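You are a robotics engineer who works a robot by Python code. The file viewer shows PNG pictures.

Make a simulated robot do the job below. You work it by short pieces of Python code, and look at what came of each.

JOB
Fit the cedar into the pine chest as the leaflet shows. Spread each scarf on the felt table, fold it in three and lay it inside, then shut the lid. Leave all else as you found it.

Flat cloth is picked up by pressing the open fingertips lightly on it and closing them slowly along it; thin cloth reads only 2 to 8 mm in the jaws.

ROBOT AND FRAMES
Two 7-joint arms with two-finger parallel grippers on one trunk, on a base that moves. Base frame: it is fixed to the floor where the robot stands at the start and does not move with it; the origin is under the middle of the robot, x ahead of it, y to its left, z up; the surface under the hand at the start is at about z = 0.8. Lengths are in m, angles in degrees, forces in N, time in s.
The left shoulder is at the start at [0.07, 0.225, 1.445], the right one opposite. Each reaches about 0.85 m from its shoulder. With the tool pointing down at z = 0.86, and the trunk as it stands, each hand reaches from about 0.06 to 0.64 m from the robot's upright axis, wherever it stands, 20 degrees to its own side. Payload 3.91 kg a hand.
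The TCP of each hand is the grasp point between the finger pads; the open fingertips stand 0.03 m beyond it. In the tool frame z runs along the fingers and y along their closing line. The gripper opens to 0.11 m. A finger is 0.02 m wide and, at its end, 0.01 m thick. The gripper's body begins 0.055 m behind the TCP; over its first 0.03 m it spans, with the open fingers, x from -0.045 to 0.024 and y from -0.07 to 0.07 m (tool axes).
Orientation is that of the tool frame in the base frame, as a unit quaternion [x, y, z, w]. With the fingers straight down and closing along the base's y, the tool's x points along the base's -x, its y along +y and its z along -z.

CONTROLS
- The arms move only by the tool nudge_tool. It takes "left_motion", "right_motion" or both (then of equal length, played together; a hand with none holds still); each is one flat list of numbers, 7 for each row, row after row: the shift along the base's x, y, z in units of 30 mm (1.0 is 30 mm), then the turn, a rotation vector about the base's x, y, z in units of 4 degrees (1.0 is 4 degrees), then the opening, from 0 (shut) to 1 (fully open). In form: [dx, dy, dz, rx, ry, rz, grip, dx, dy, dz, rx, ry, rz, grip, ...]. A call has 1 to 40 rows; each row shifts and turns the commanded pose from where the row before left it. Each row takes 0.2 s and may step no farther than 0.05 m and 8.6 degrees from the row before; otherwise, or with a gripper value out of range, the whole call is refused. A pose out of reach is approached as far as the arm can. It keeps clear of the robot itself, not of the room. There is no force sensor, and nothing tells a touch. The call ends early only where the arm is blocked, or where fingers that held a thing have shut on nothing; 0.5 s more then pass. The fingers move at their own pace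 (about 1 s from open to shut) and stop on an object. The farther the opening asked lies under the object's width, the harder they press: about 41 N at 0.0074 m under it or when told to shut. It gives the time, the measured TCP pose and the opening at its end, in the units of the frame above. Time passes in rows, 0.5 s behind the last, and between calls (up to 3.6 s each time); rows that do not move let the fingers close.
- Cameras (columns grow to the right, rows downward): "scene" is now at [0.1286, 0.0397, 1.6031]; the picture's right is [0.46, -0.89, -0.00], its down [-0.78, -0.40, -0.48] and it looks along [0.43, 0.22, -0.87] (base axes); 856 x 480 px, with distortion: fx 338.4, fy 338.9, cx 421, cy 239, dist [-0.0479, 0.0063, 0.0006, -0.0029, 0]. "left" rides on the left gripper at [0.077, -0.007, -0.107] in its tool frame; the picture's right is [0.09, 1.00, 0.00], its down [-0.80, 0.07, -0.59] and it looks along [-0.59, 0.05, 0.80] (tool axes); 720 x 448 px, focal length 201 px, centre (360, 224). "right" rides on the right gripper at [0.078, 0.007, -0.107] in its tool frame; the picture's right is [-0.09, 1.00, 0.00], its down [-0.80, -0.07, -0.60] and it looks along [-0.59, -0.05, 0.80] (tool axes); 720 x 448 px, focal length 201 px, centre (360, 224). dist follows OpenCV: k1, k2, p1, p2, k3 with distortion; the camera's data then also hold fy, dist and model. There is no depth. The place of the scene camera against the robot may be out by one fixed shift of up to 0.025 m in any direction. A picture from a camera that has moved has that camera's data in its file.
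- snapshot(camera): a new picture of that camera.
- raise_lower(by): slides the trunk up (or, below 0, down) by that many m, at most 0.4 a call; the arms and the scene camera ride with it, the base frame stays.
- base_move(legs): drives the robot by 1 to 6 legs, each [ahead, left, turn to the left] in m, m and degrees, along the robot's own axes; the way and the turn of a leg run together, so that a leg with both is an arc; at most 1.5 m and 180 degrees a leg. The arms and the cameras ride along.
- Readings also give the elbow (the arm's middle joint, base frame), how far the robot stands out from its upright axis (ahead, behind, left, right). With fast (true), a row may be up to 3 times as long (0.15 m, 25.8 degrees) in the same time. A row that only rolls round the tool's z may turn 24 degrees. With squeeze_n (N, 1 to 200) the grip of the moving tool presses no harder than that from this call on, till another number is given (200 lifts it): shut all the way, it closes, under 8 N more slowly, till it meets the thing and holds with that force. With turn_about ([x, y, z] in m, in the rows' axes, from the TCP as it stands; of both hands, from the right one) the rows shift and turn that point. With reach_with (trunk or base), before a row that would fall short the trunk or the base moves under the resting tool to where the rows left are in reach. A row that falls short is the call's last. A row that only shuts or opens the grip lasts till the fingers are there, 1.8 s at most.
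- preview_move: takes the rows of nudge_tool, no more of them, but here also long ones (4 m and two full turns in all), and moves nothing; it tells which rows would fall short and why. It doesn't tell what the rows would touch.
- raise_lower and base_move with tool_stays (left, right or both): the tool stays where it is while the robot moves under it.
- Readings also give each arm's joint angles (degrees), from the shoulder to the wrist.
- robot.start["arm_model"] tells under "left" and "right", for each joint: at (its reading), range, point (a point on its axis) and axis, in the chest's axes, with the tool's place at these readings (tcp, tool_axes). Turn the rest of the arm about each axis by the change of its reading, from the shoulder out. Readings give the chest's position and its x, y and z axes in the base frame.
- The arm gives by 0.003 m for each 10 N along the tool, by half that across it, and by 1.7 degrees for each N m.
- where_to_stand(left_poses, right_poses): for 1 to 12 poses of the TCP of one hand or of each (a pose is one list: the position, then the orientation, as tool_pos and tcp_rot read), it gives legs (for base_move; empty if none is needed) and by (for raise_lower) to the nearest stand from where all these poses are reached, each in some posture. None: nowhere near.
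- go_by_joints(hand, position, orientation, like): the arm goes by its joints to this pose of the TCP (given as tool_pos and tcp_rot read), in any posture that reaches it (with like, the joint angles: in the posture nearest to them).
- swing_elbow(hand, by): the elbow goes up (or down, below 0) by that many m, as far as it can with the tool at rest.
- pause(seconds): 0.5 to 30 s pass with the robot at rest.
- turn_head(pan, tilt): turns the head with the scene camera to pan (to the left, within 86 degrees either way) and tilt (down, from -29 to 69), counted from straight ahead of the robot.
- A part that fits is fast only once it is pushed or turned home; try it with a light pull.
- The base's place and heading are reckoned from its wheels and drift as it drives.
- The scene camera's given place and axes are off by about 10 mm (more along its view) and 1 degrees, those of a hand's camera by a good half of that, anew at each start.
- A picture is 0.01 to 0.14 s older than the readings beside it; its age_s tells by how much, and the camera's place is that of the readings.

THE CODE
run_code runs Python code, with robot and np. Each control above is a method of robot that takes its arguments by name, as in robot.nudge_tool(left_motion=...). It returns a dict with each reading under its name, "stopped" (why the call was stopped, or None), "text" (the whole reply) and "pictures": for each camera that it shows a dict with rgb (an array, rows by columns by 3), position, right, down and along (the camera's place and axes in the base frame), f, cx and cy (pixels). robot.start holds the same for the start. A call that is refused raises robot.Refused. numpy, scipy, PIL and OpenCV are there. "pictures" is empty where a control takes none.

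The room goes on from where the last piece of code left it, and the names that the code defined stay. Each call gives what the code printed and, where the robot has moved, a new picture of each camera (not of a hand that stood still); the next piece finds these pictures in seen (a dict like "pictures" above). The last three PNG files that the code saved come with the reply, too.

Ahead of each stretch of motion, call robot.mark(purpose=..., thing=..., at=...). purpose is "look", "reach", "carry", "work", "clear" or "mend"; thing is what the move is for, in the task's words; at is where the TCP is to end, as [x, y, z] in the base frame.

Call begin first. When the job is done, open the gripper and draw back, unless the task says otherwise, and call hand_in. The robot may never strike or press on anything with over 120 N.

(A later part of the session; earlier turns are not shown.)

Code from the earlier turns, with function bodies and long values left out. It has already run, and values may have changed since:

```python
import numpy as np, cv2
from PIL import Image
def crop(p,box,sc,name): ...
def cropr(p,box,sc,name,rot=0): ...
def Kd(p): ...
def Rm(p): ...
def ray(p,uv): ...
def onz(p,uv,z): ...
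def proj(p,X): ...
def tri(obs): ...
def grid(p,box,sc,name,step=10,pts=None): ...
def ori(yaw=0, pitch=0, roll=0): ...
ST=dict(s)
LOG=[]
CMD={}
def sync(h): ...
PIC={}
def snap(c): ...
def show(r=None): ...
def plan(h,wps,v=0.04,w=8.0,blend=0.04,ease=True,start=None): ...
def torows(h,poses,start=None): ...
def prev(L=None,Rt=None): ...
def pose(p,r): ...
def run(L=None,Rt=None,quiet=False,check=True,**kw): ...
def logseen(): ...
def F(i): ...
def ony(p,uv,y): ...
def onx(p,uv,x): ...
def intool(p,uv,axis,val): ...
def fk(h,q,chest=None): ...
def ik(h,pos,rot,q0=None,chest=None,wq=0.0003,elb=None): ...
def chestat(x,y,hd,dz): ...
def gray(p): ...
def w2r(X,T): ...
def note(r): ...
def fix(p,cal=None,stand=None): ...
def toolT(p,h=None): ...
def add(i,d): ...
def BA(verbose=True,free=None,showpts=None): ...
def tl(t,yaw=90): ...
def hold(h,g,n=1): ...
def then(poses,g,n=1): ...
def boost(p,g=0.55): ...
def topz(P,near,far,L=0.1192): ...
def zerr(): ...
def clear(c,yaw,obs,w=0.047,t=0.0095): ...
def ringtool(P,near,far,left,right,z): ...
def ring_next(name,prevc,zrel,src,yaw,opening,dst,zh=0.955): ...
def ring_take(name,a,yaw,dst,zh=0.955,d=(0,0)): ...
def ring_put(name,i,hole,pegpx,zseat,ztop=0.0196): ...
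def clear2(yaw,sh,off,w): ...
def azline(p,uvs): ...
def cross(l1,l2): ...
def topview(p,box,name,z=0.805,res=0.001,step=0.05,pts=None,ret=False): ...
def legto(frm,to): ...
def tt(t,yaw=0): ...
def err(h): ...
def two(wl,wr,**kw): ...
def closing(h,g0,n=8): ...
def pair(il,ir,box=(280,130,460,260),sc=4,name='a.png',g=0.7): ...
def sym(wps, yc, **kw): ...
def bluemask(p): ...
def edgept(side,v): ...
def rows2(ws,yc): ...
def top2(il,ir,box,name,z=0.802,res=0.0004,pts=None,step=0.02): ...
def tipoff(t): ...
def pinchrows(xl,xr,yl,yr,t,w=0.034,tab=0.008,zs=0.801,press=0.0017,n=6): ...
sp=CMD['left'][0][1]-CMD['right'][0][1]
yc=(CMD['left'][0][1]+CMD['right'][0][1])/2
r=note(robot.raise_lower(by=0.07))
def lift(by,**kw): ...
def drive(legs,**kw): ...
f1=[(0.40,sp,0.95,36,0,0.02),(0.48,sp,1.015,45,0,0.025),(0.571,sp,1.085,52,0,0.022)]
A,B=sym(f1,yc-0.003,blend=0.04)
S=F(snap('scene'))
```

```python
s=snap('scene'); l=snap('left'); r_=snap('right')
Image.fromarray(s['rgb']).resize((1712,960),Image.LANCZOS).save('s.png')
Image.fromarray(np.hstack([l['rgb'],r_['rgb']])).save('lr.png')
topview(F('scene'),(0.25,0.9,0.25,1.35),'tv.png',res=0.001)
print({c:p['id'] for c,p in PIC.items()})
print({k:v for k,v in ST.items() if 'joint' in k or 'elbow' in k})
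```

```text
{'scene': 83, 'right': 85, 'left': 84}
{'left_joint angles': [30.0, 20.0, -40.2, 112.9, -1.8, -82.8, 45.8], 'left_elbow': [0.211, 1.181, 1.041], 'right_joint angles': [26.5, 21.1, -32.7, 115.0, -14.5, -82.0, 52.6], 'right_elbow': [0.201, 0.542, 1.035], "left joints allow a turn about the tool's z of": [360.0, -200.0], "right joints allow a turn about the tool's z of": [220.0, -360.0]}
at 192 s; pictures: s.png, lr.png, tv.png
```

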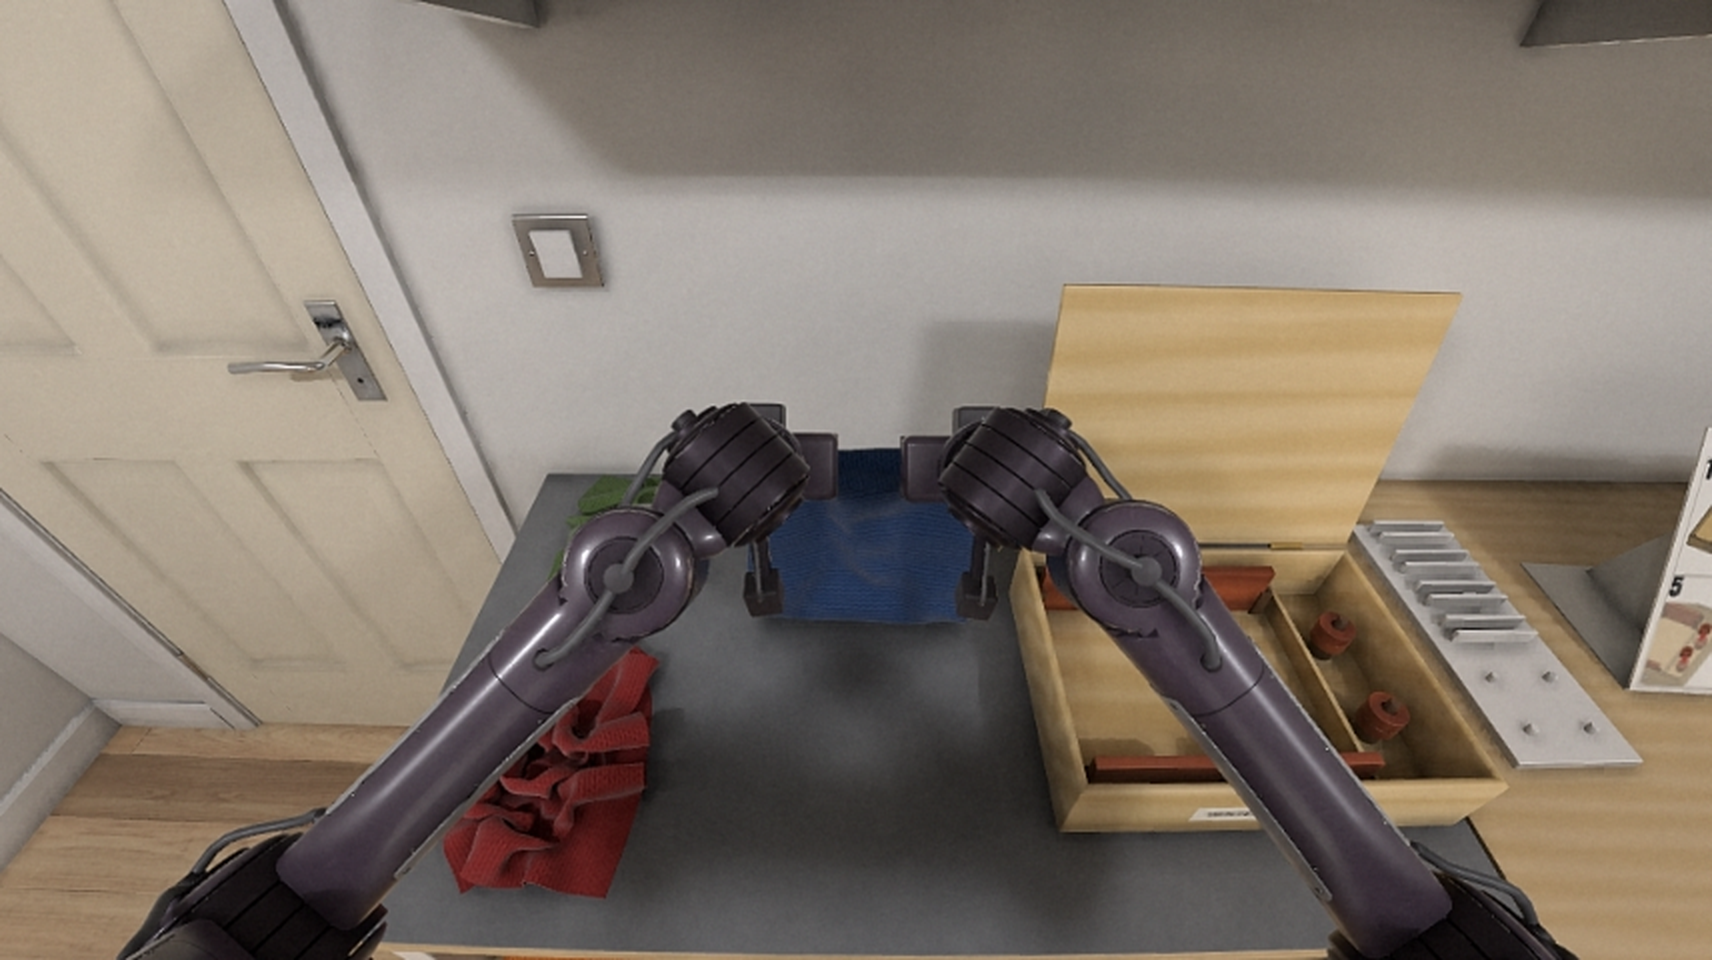

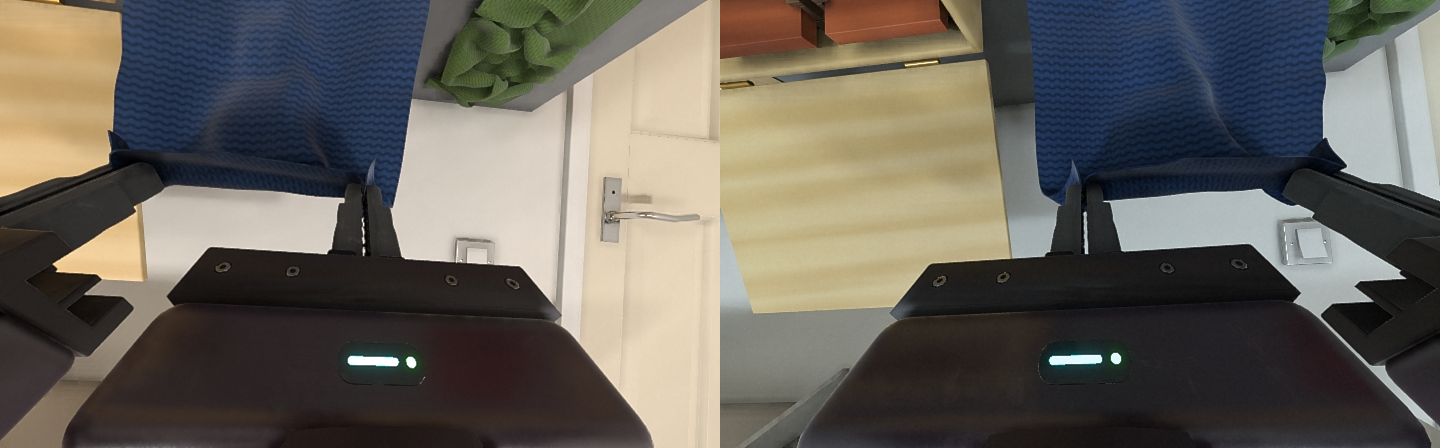

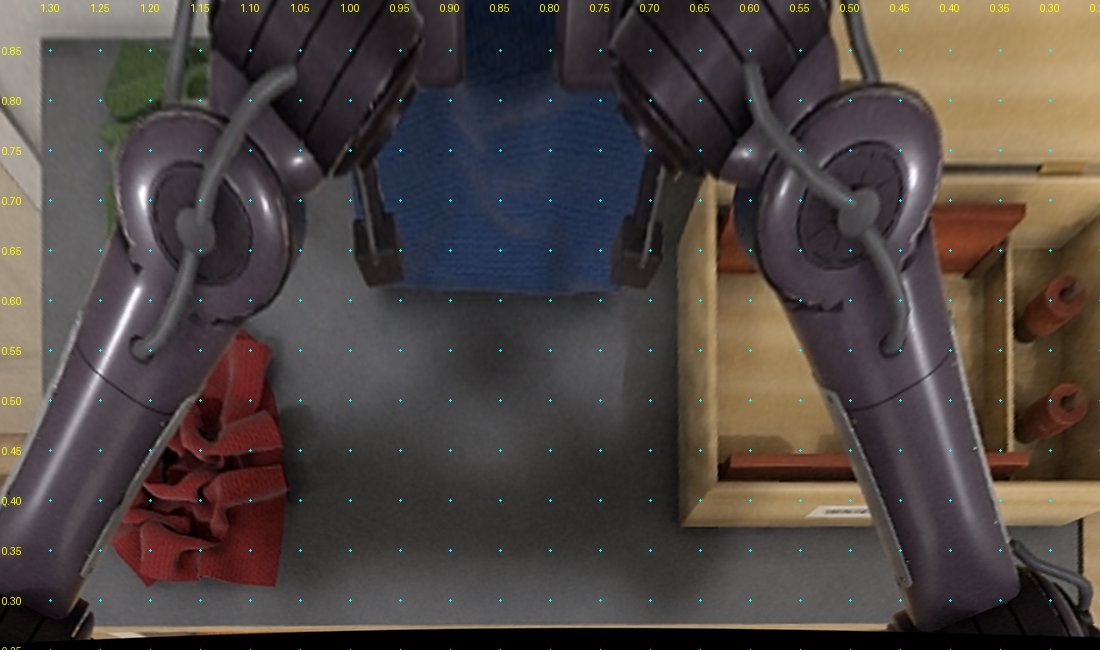

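```python
print([(q['id'],q['cam']) for q in LOG])
import os
print(sorted(os.listdir('.')))
ims=[q for q in LOG if q['cam']=='scene'][:12]
W=np.vstack([np.hstack([cv2.resize(np.ascontiguousarray(q['rgb']),(428,240)) for q in ims[i:i+4]]) for i in (0,4,8)])
Image.fromarray(W).save('m.png'); print([q['id'] for q in ims])
```

```text
[(0, 'scene'), (1, 'right'), (2, 'left'), (3, 'scene'), (4, 'right'), (5, 'left'), (6, 'scene'), (7, 'right'), (8, 'left'), (9, 'scene'), (10, 'right'), (11, 'left'), (12, 'left'), (13, 'scene'), (14, 'right'), (15, 'left'), (16, 'scene'), (17, 'right'), (18, 'left'), (19, 'scene'), (20, 'right'), (21, 'left'), (22, 'scene'), (23, 'right'), (24, 'left'), (25, 'left'), (26, 'scene'), (27, 'right'), (28, 'left'), (29, 'left'), (30, 'left'), (31, 'left'), (32, 'left'), (33, 'left'), (34, 'left'), (35, 'left'), (36, 'left'), (37, 'left'), (38, 'left'), (39, 'left'), (40, 'left'), (41, 'left'), (42, 'left'), (43, 'left'), (44, 'left'), (45, 'left'), (46, 'left'), (47, 'left'), (48, 'scene'), (49, 'right'), (50, 'left'), (51, 'scene'), (52, 'right'), (53, 'left'), (54, 'left'), (55, 'right'), (56, 'left'), (57, 'right'), (58, 'scene'), (59, 'right'), (60, 'left'), (61, 'scene'), (62, 'scene'), (63, 'scene'), (64, 'right'), (65, 'left'), (66, 'scene'), (67, 'left'), (68, 'right'), (69, 'left'), (70, 'right'), (71, 'scene'), (72, 'right'), (73, 'left'), (74, 'left'), (75, 'right'), (76, 'scene'), (77, 'scene'), (78, 'right'), (79, 'left'), (80, 'left'), (81, 'right'), (82, 'scene'), (83, 'scene'), (84, 'left'), (85, 'right')]
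['.link', '.mark', '.new', '.shown', 'a.png', 'b.png', 'c.png', 'lr.png', 'now.json', 'pics', 'printed.txt', 's.png', 'tv.png']
[0, 3, 6, 9, 13, 16, 19, 22, 26, 48, 51, 58]
at 192 s; pictures: m.png
```

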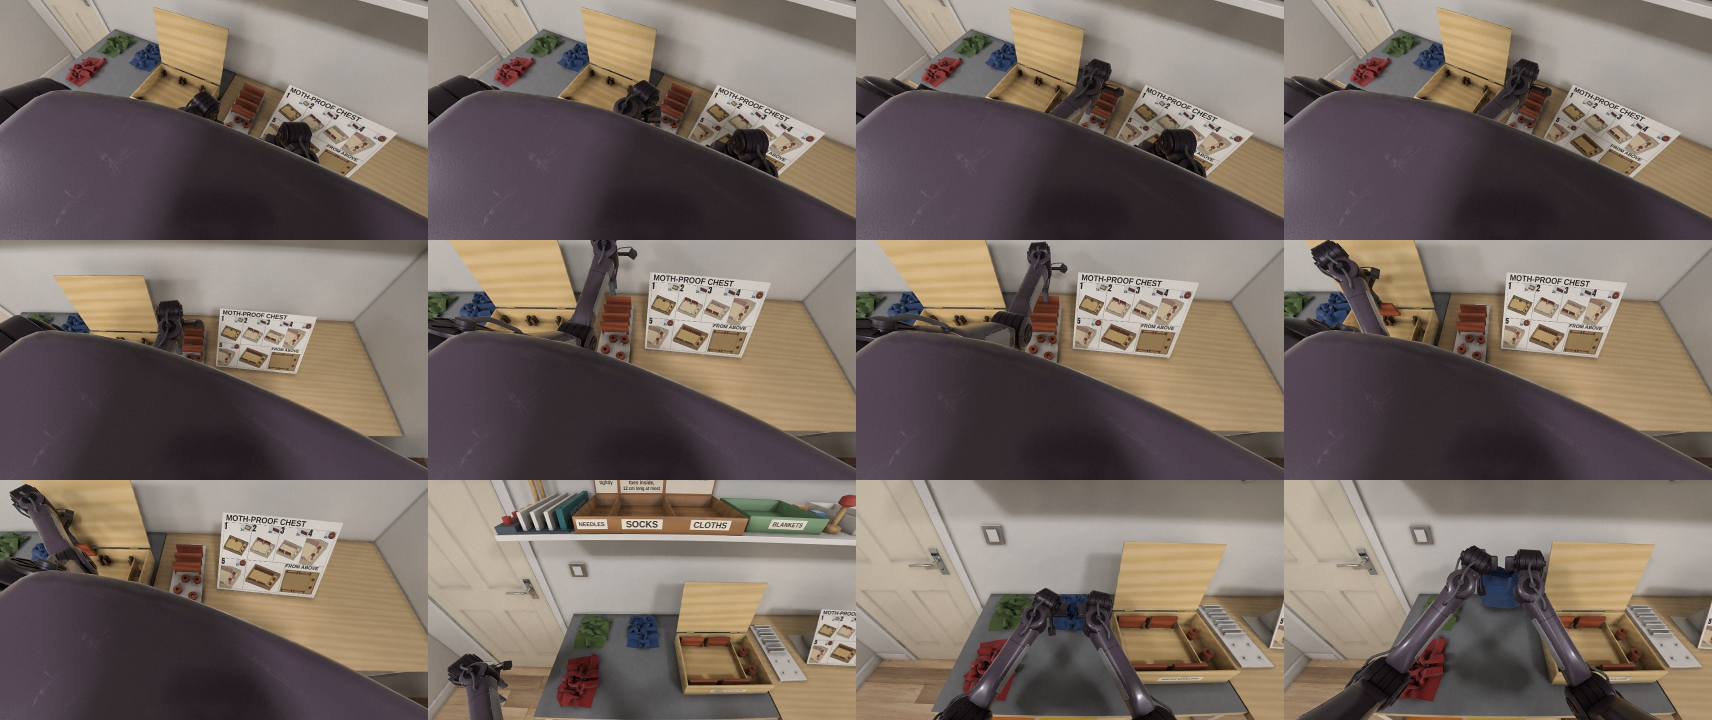

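```python
yc=0.854
A,B=sym([(0.60,0.158,1.066,50,0,0.022),(0.735,0.158,0.934,40,0,0.022)],yc,blend=0.02)
print(len(A),prev(A,B))
robot.mark(purpose='work',thing='blue scarf: fold in three',at=[0.735,yc+0.079,0.934])
run(A,B)
s=snap('scene'); l=snap('left'); r_=snap('right')
Image.fromarray(s['rgb'][150:400,250:600]).resize((1400,1000),Image.LANCZOS).save('s.png')
Image.fromarray(np.hstack([l['rgb'],r_['rgb']])).save('lr.png')
topview(F('scene'),(0.5,0.9,0.6,1.1),'tv.png',res=0.0005)
```

```text
12 every row is in reach
stopped: None | t 195.3 | base [-0.015, 0.8636, 0.1] trunk [-0.777, 0.163] out [0.78, 0.26, 0.29, 0.33]
left [0.7349, 0.9321, 0.9337] [0.004, 0.939, -0.001, 0.344] w 0.0022 err mm [-0.1 -0.9 -0.3] deg [ 0.  -0.2 -0.5] j [45.2, 1.1, -32.8, 54.0, -7.0, -56.8, 37.9] elb [0.28, 1.085, 1.081]
right [0.7349, 0.7745, 0.9334] [-0.002, 0.938, 0.001, 0.345] w 0.0022 err mm [-0.1 -0.5 -0.6] deg [ 0.  -0.4  0.3] j [45.8, 6.9, -35.3, 56.7, -15.2, -56.0, 47.8] elb [0.284, 0.616, 1.084]
pics {'scene': 83, 'right': 85, 'left': 84}
at 195 s; pictures: scene, right, left, s.png, lr.png, tv.png
```

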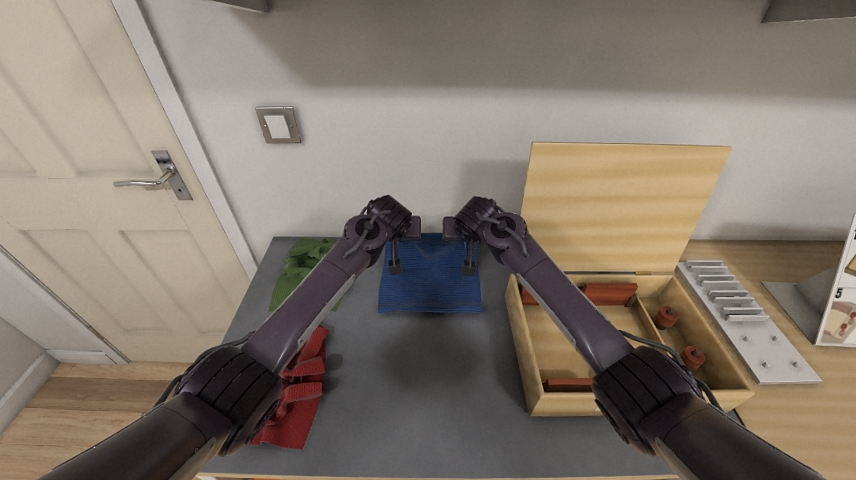

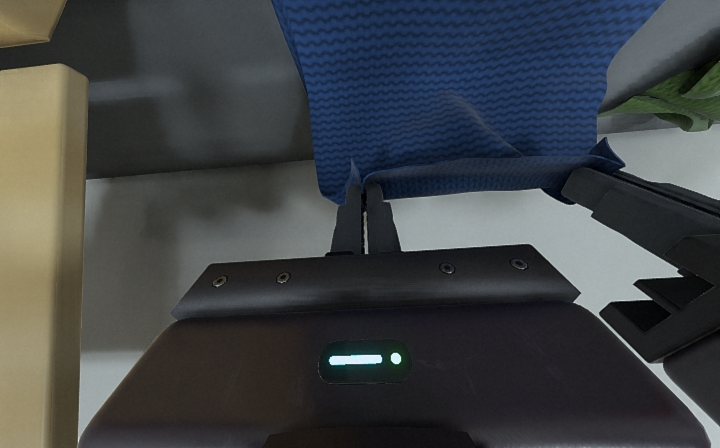

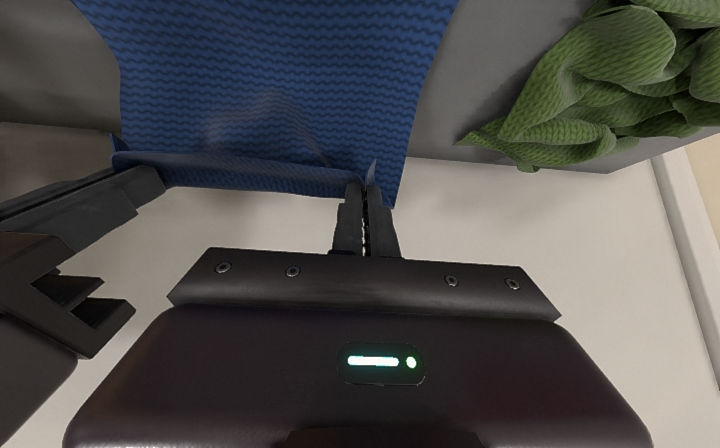

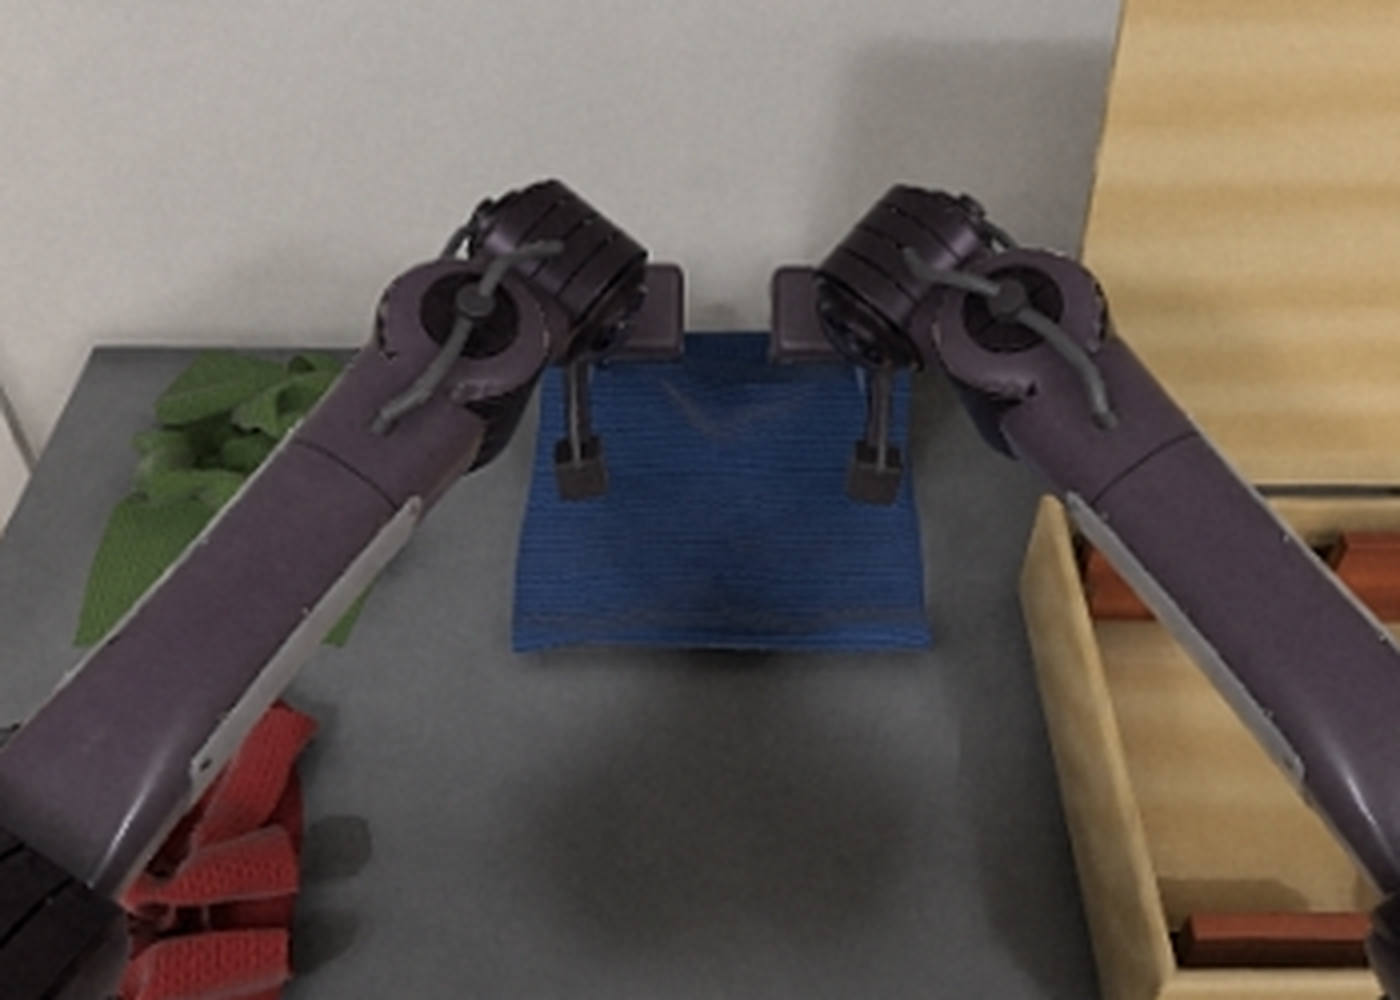

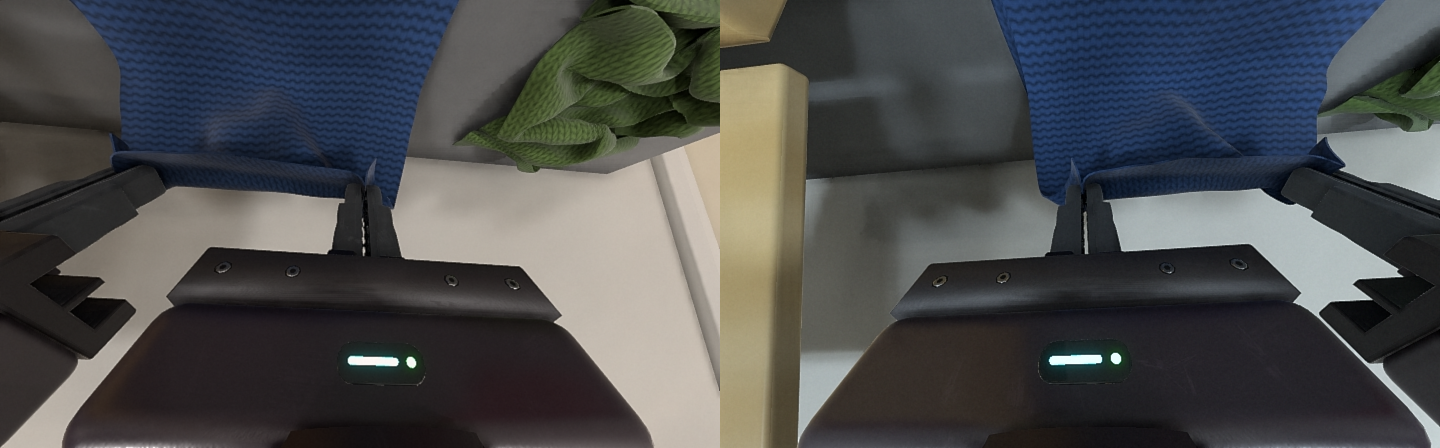

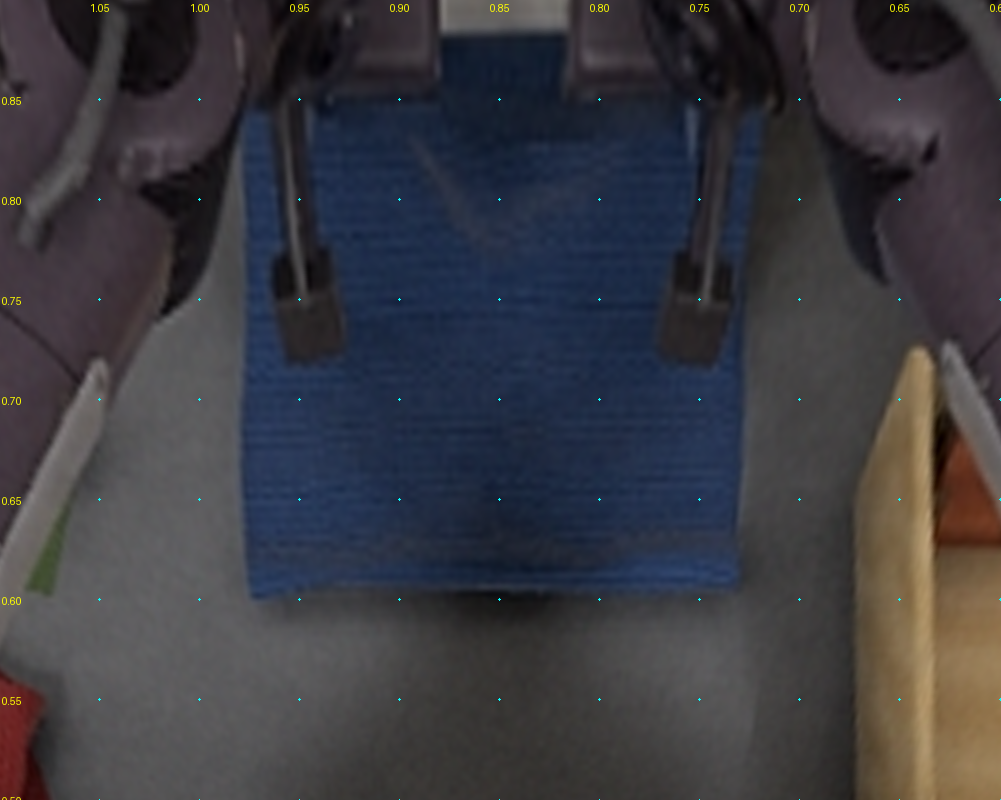

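```python
il,ir=PIC['left']['id'],PIC['right']['id']; print(il,ir)
import inspect
grid(boost(F(ir),2.0),(250,0,370,120),8,'a.png',10)
grid(boost(F(il),2.0),(380,0,500,120),8,'b.png',10)
grid(boost(F(il),2.0),(50,0,170,120),8,'c.png',10)
```

```text
87 88
at 195 s; pictures: a.png, b.png, c.png
```

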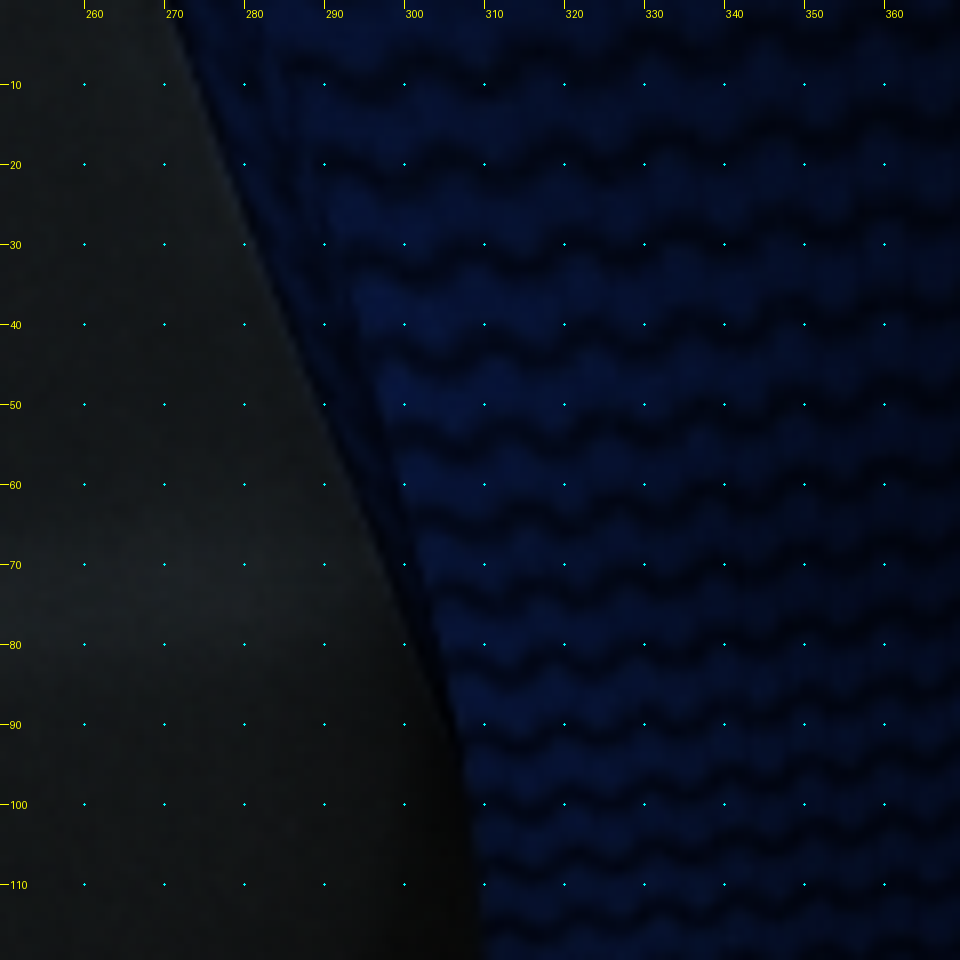

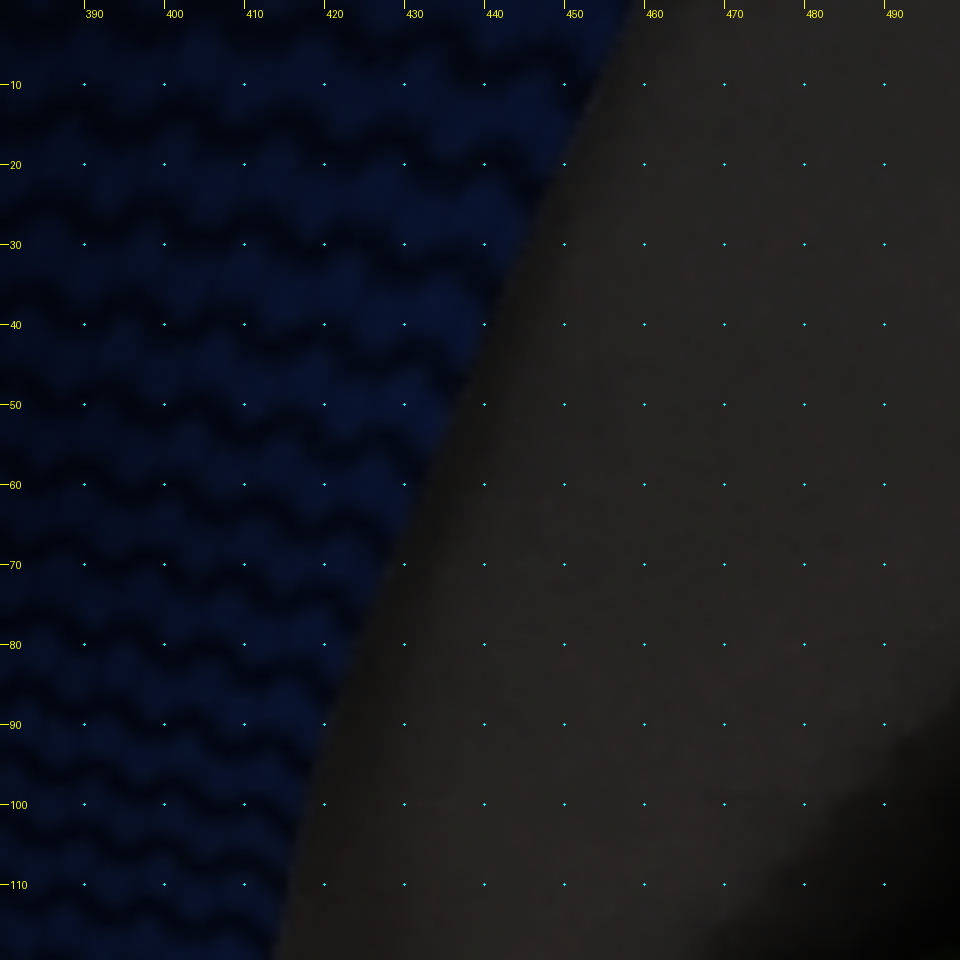

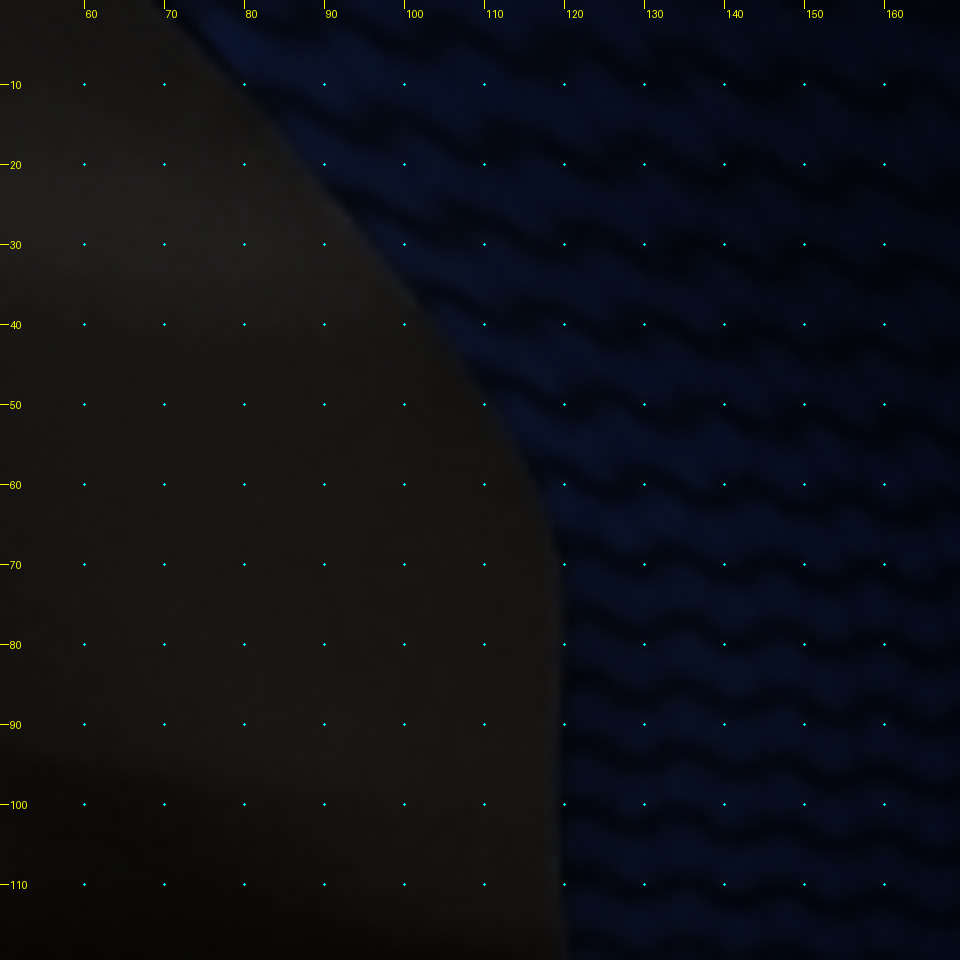

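```python
print(onz(F(ir),(271,0),0.802),onz(F(ir),(306,90),0.802))
def edges(p,maskf,vs):
    m=maskf(p); out=[]
    for v in vs:
        u=np.where(m[v])[0]
        if len(u)<10: continue
        out.append((v,u.min(),u.max()))
    return np.array(out)
def profile(pl,pr,maskf,vs=range(0,150,1)):
    El=edges(pl,maskf,vs); Er=edges(pr,maskf,vs); res={}
    for k,nm in((1,'right edge'),(2,'left edge')):
        P=[]
        for e in El[::10]:
            o1,v1=ray(pl,(e[k],e[0])); best=None
            for f in Er:
                o2,v2=ray(pr,(f[k],f[0])); n=np.cross(v1,v2); d=abs((o2-o1)@n)/np.linalg.norm(n)
                if best is None or d<best[0]: best=(d,f,o2,v2)
            d,f,o2,v2=best
            t=np.linalg.lstsq(np.c_[v1,-v2],o2-o1,rcond=None)[0]
            P.append(np.r_[o1+v1*t[0],d])
        res[nm]=np.array(P)
    return res
res=profile(F(il),F(ir),bluemask)
for k in res: print(k); print(np.round(res[k],3))
```

```text
[0.6968 0.7266 0.802 ] [0.7594 0.7277 0.802 ]
right edge
[[0.726 0.724 0.797 0.   ]
 [0.73  0.725 0.798 0.   ]
 [0.735 0.726 0.8   0.   ]
 [0.74  0.727 0.801 0.   ]
 [0.745 0.727 0.803 0.   ]
 [0.75  0.728 0.807 0.   ]
 [0.754 0.73  0.812 0.   ]
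 [0.757 0.731 0.818 0.   ]
 [0.759 0.731 0.825 0.   ]
 [0.761 0.731 0.833 0.   ]
 [0.763 0.732 0.841 0.   ]
 [0.765 0.732 0.848 0.   ]
 [0.767 0.732 0.856 0.   ]
 [0.77  0.732 0.863 0.005]
 [0.762 0.737 0.878 0.013]]
left edge
[[0.702 0.983 0.796 0.02 ]
 [0.706 0.982 0.797 0.015]
 [0.71  0.982 0.798 0.011]
 [0.714 0.98  0.802 0.006]
 [0.718 0.979 0.805 0.001]
 [0.723 0.978 0.807 0.   ]
 [0.729 0.978 0.809 0.   ]
 [0.735 0.977 0.811 0.   ]
 [0.742 0.976 0.813 0.   ]
 [0.749 0.976 0.815 0.   ]
 [0.753 0.975 0.821 0.   ]
 [0.755 0.973 0.83  0.   ]
 [0.757 0.972 0.838 0.   ]
 [0.761 0.971 0.845 0.   ]
 [0.766 0.971 0.851 0.   ]]
at 195 s; pictures: none, as the robot has not moved
```

```python
A,B=sym([(0.592,0.158,1.106,54,0,0.03)],yc,blend=0.0)
print(len(A),prev(A,B))
robot.mark(purpose='mend',thing='blue scarf: even out the first fold',at=[0.592,yc+0.079,1.106])
run(A,B)
s=snap('scene')
topview(F('scene'),(0.5,0.9,0.6,1.1),'tv.png',res=0.0005)
```

```text
9 every row is in reach
stopped: None | t 197.6 | base [-0.015, 0.8636, 0.1] trunk [-0.777, 0.163] out [0.64, 0.26, 0.38, 0.39]
left [0.5926, 0.9328, 1.1058] [0.002, 0.891, -0.002, 0.455] w 0.0022 err mm [ 0.6 -0.2 -0.2] deg [-0.1 -0.1 -0.3] j [32.8, 18.2, -38.8, 110.1, -1.7, -81.8, 43.6] elb [0.224, 1.172, 1.047]
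right [0.5919, 0.7747, 1.105] [-0.003, 0.89, 0.001, 0.456] w 0.0022 err mm [-0.1 -0.3 -1. ] deg [-0.1 -0.3  0.4] j [30.0, 19.9, -32.2, 112.3, -14.7, -80.9, 51.7] elb [0.217, 0.548, 1.042]
pics {'scene': 86, 'right': 88, 'left': 87}
at 198 s; pictures: scene, right, left, tv.png
```

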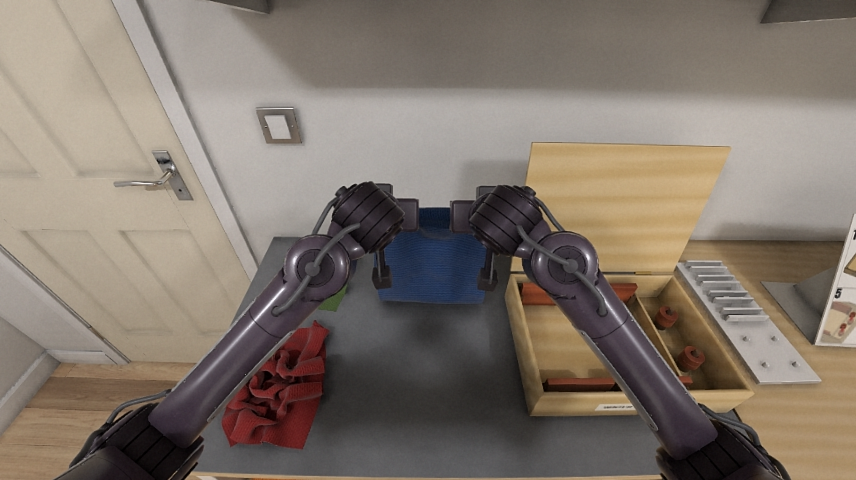

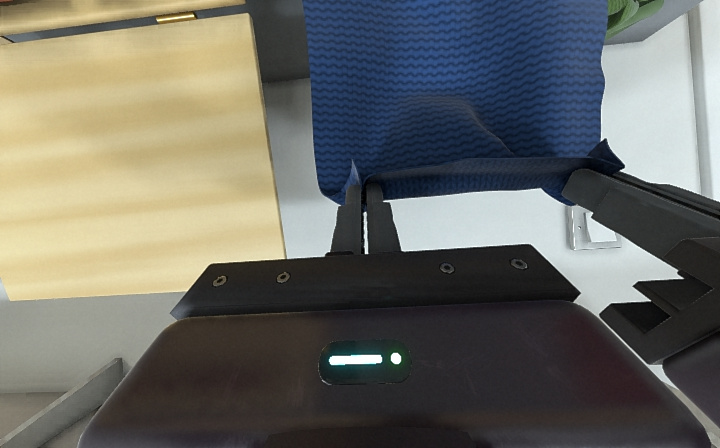

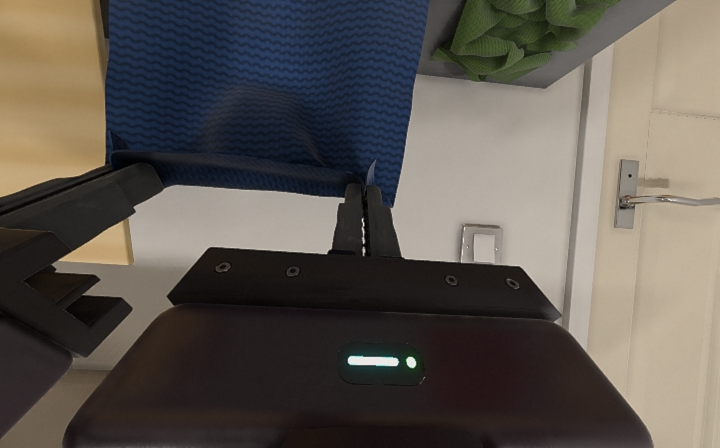

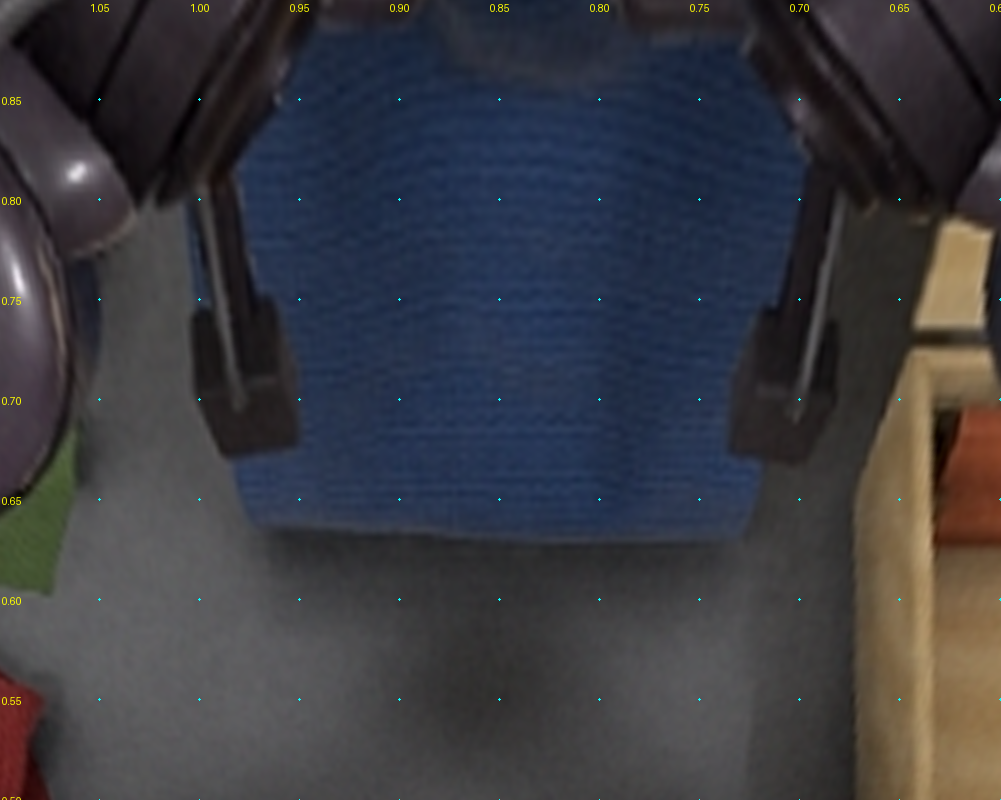

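```python
A,B=sym([(0.621,0.158,1.086,52,0,0.024),(0.760,0.158,0.950,40,0,0.024)],yc,blend=0.02)
print(len(A),prev(A,B))
robot.mark(purpose='work',thing='blue scarf: fold in three',at=[0.760,yc+0.079,0.950])
run(A,B)
s=snap('scene'); l=snap('left'); r_=snap('right')
topview(F('scene'),(0.5,0.9,0.6,1.1),'tv.png',res=0.0005)
res=profile(F('left'),F('right'),bluemask)
for k in res: print(k); print(np.round(res[k],3))
```

```text
11 every row is in reach
stopped: None | t 201.5 | base [-0.015, 0.8636, 0.1] trunk [-0.777, 0.163] out [0.8, 0.26, 0.29, 0.31]
left [0.76, 0.9334, 0.9506] [0.001, 0.939, 0.0, 0.343] w 0.0022 err mm [0.  0.4 0.6] deg [ 0.  -0.1 -0.1] j [50.9, -1.8, -30.6, 45.6, -7.2, -55.1, 35.8] elb [0.299, 1.071, 1.106]
right [0.7606, 0.7754, 0.9494] [-0.001, 0.939, 0.0, 0.344] w 0.002 err mm [ 0.6  0.4 -0.6] deg [-0.  -0.2  0.1] j [51.3, 3.7, -33.8, 48.2, -15.3, -54.3, 45.6] elb [0.303, 0.632, 1.107]
pics {'scene': 89, 'right': 88, 'left': 87}
right edge
[[0.753 0.73  0.809 0.   ]
 [0.756 0.73  0.814 0.   ]
 [0.759 0.731 0.817 0.   ]
 [0.763 0.732 0.82  0.   ]
 [0.767 0.732 0.824 0.   ]
 [0.772 0.731 0.827 0.   ]
 [0.776 0.731 0.832 0.   ]
 [0.779 0.732 0.838 0.   ]
 [0.781 0.732 0.845 0.   ]
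 [0.783 0.732 0.853 0.   ]
 [0.785 0.732 0.86  0.   ]
 [0.789 0.732 0.867 0.   ]
 [0.792 0.732 0.874 0.   ]
 [0.794 0.733 0.881 0.007]
 [0.79  0.737 0.893 0.014]]
left edge
[[0.73  0.979 0.805 0.02 ]
 [0.735 0.979 0.806 0.016]
 [0.74  0.979 0.807 0.011]
 [0.744 0.978 0.81  0.005]
 [0.749 0.978 0.813 0.   ]
 [0.753 0.977 0.816 0.   ]
 [0.758 0.976 0.82  0.   ]
 [0.763 0.975 0.823 0.   ]
 [0.769 0.975 0.827 0.   ]
 [0.773 0.974 0.832 0.   ]
 [0.775 0.973 0.84  0.   ]
 [0.776 0.972 0.849 0.   ]
 [0.78  0.972 0.856 0.   ]
 [0.784 0.971 0.863 0.   ]
 [0.787 0.97  0.87  0.   ]]
at 202 s; pictures: scene, right, left, tv.png
```

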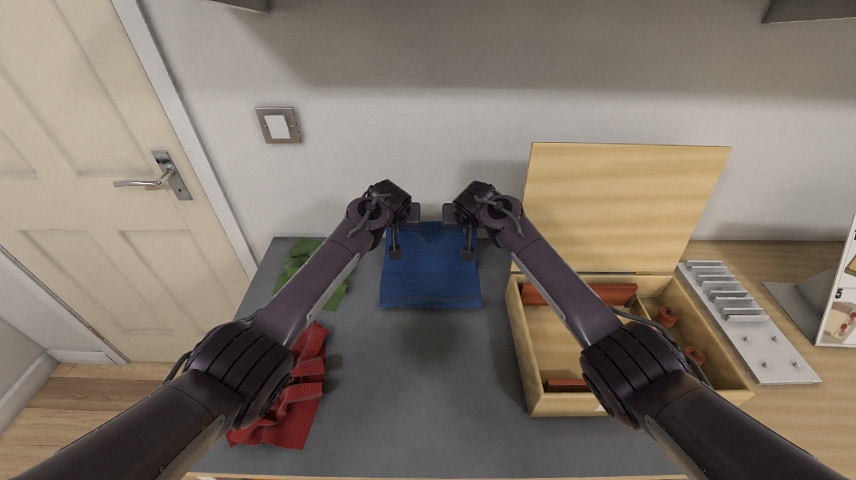

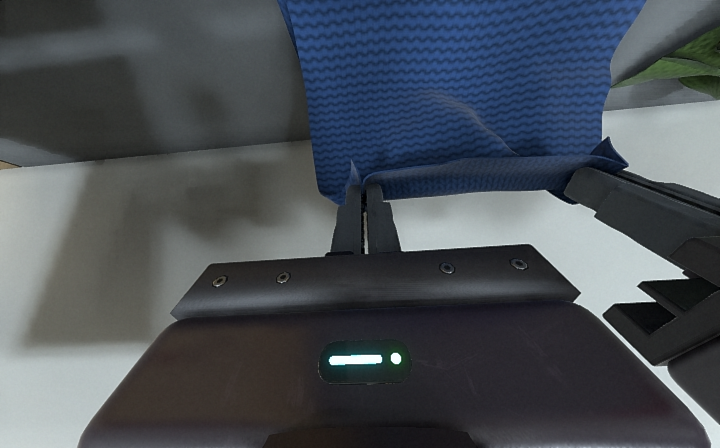

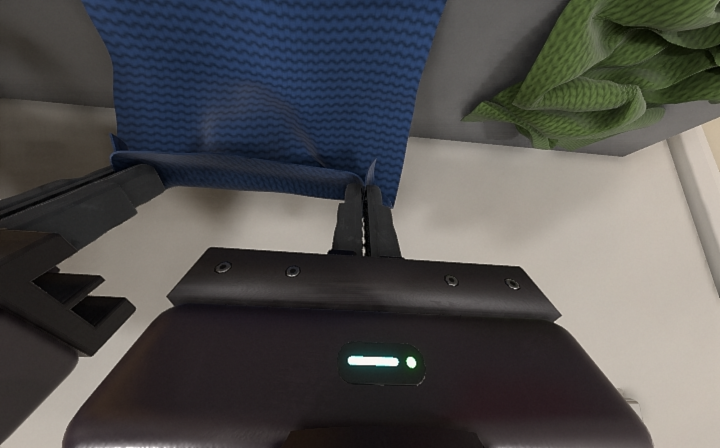

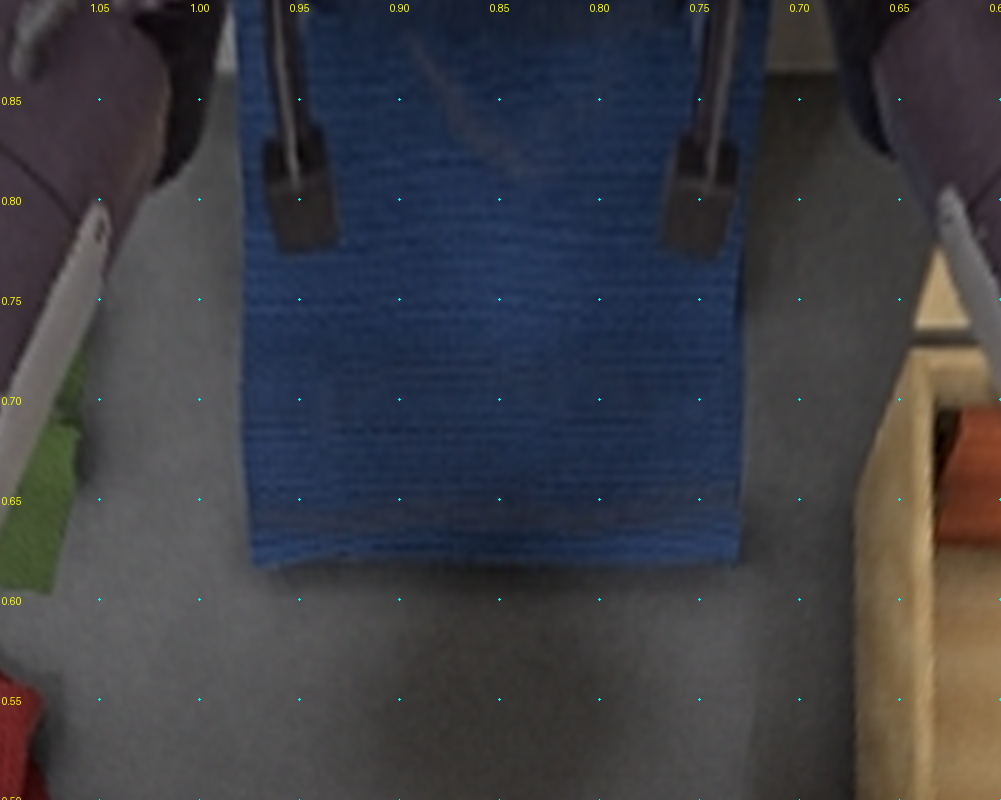

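```python
A,B=sym([(0.742,0.158,0.926,38,0,0.02),(0.665,0.158,0.868,28,0,0.02),(0.627,0.158,0.846,25,0,0.014)],yc,blend=0.03)
print(len(A),prev(A,B))
robot.mark(purpose='work',thing='blue scarf: fold in three',at=[0.627,yc+0.079,0.846])
run(A,B)
s=snap('scene'); l=snap('left'); r_=snap('right')
topview(F('scene'),(0.5,0.9,0.6,1.1),'tv.png',res=0.0005)
top2(PIC['left']['id'],PIC['right']['id'],(0.58,0.84,0.68,1.03),'a.png',0.0004)
```

```text
11 every row is in reach
stopped: None | t 204.3 | base [-0.015, 0.8636, 0.1] trunk [-0.777, 0.163] out [0.66, 0.26, 0.3, 0.33]
left [0.6257, 0.9333, 0.8461] [0.003, 0.976, -0.001, 0.218] w 0.0022 err mm [-1.3  0.3  0.1] deg [-0.  -0.2 -0.4] j [29.8, 2.8, -29.0, 66.9, -13.6, -68.6, 40.8] elb [0.22, 1.095, 1.03]
right [0.6259, 0.7749, 0.8448] [-0.003, 0.976, -0.001, 0.22] w 0.002 err mm [-1.1 -0.1 -1.2] deg [-0.2 -0.4  0.3] j [30.1, 7.3, -29.1, 68.5, -22.2, -67.4, 49.5] elb [0.224, 0.611, 1.032]
pics {'scene': 90, 'right': 92, 'left': 91}
at 204 s; pictures: scene, right, left, tv.png, a.png
```

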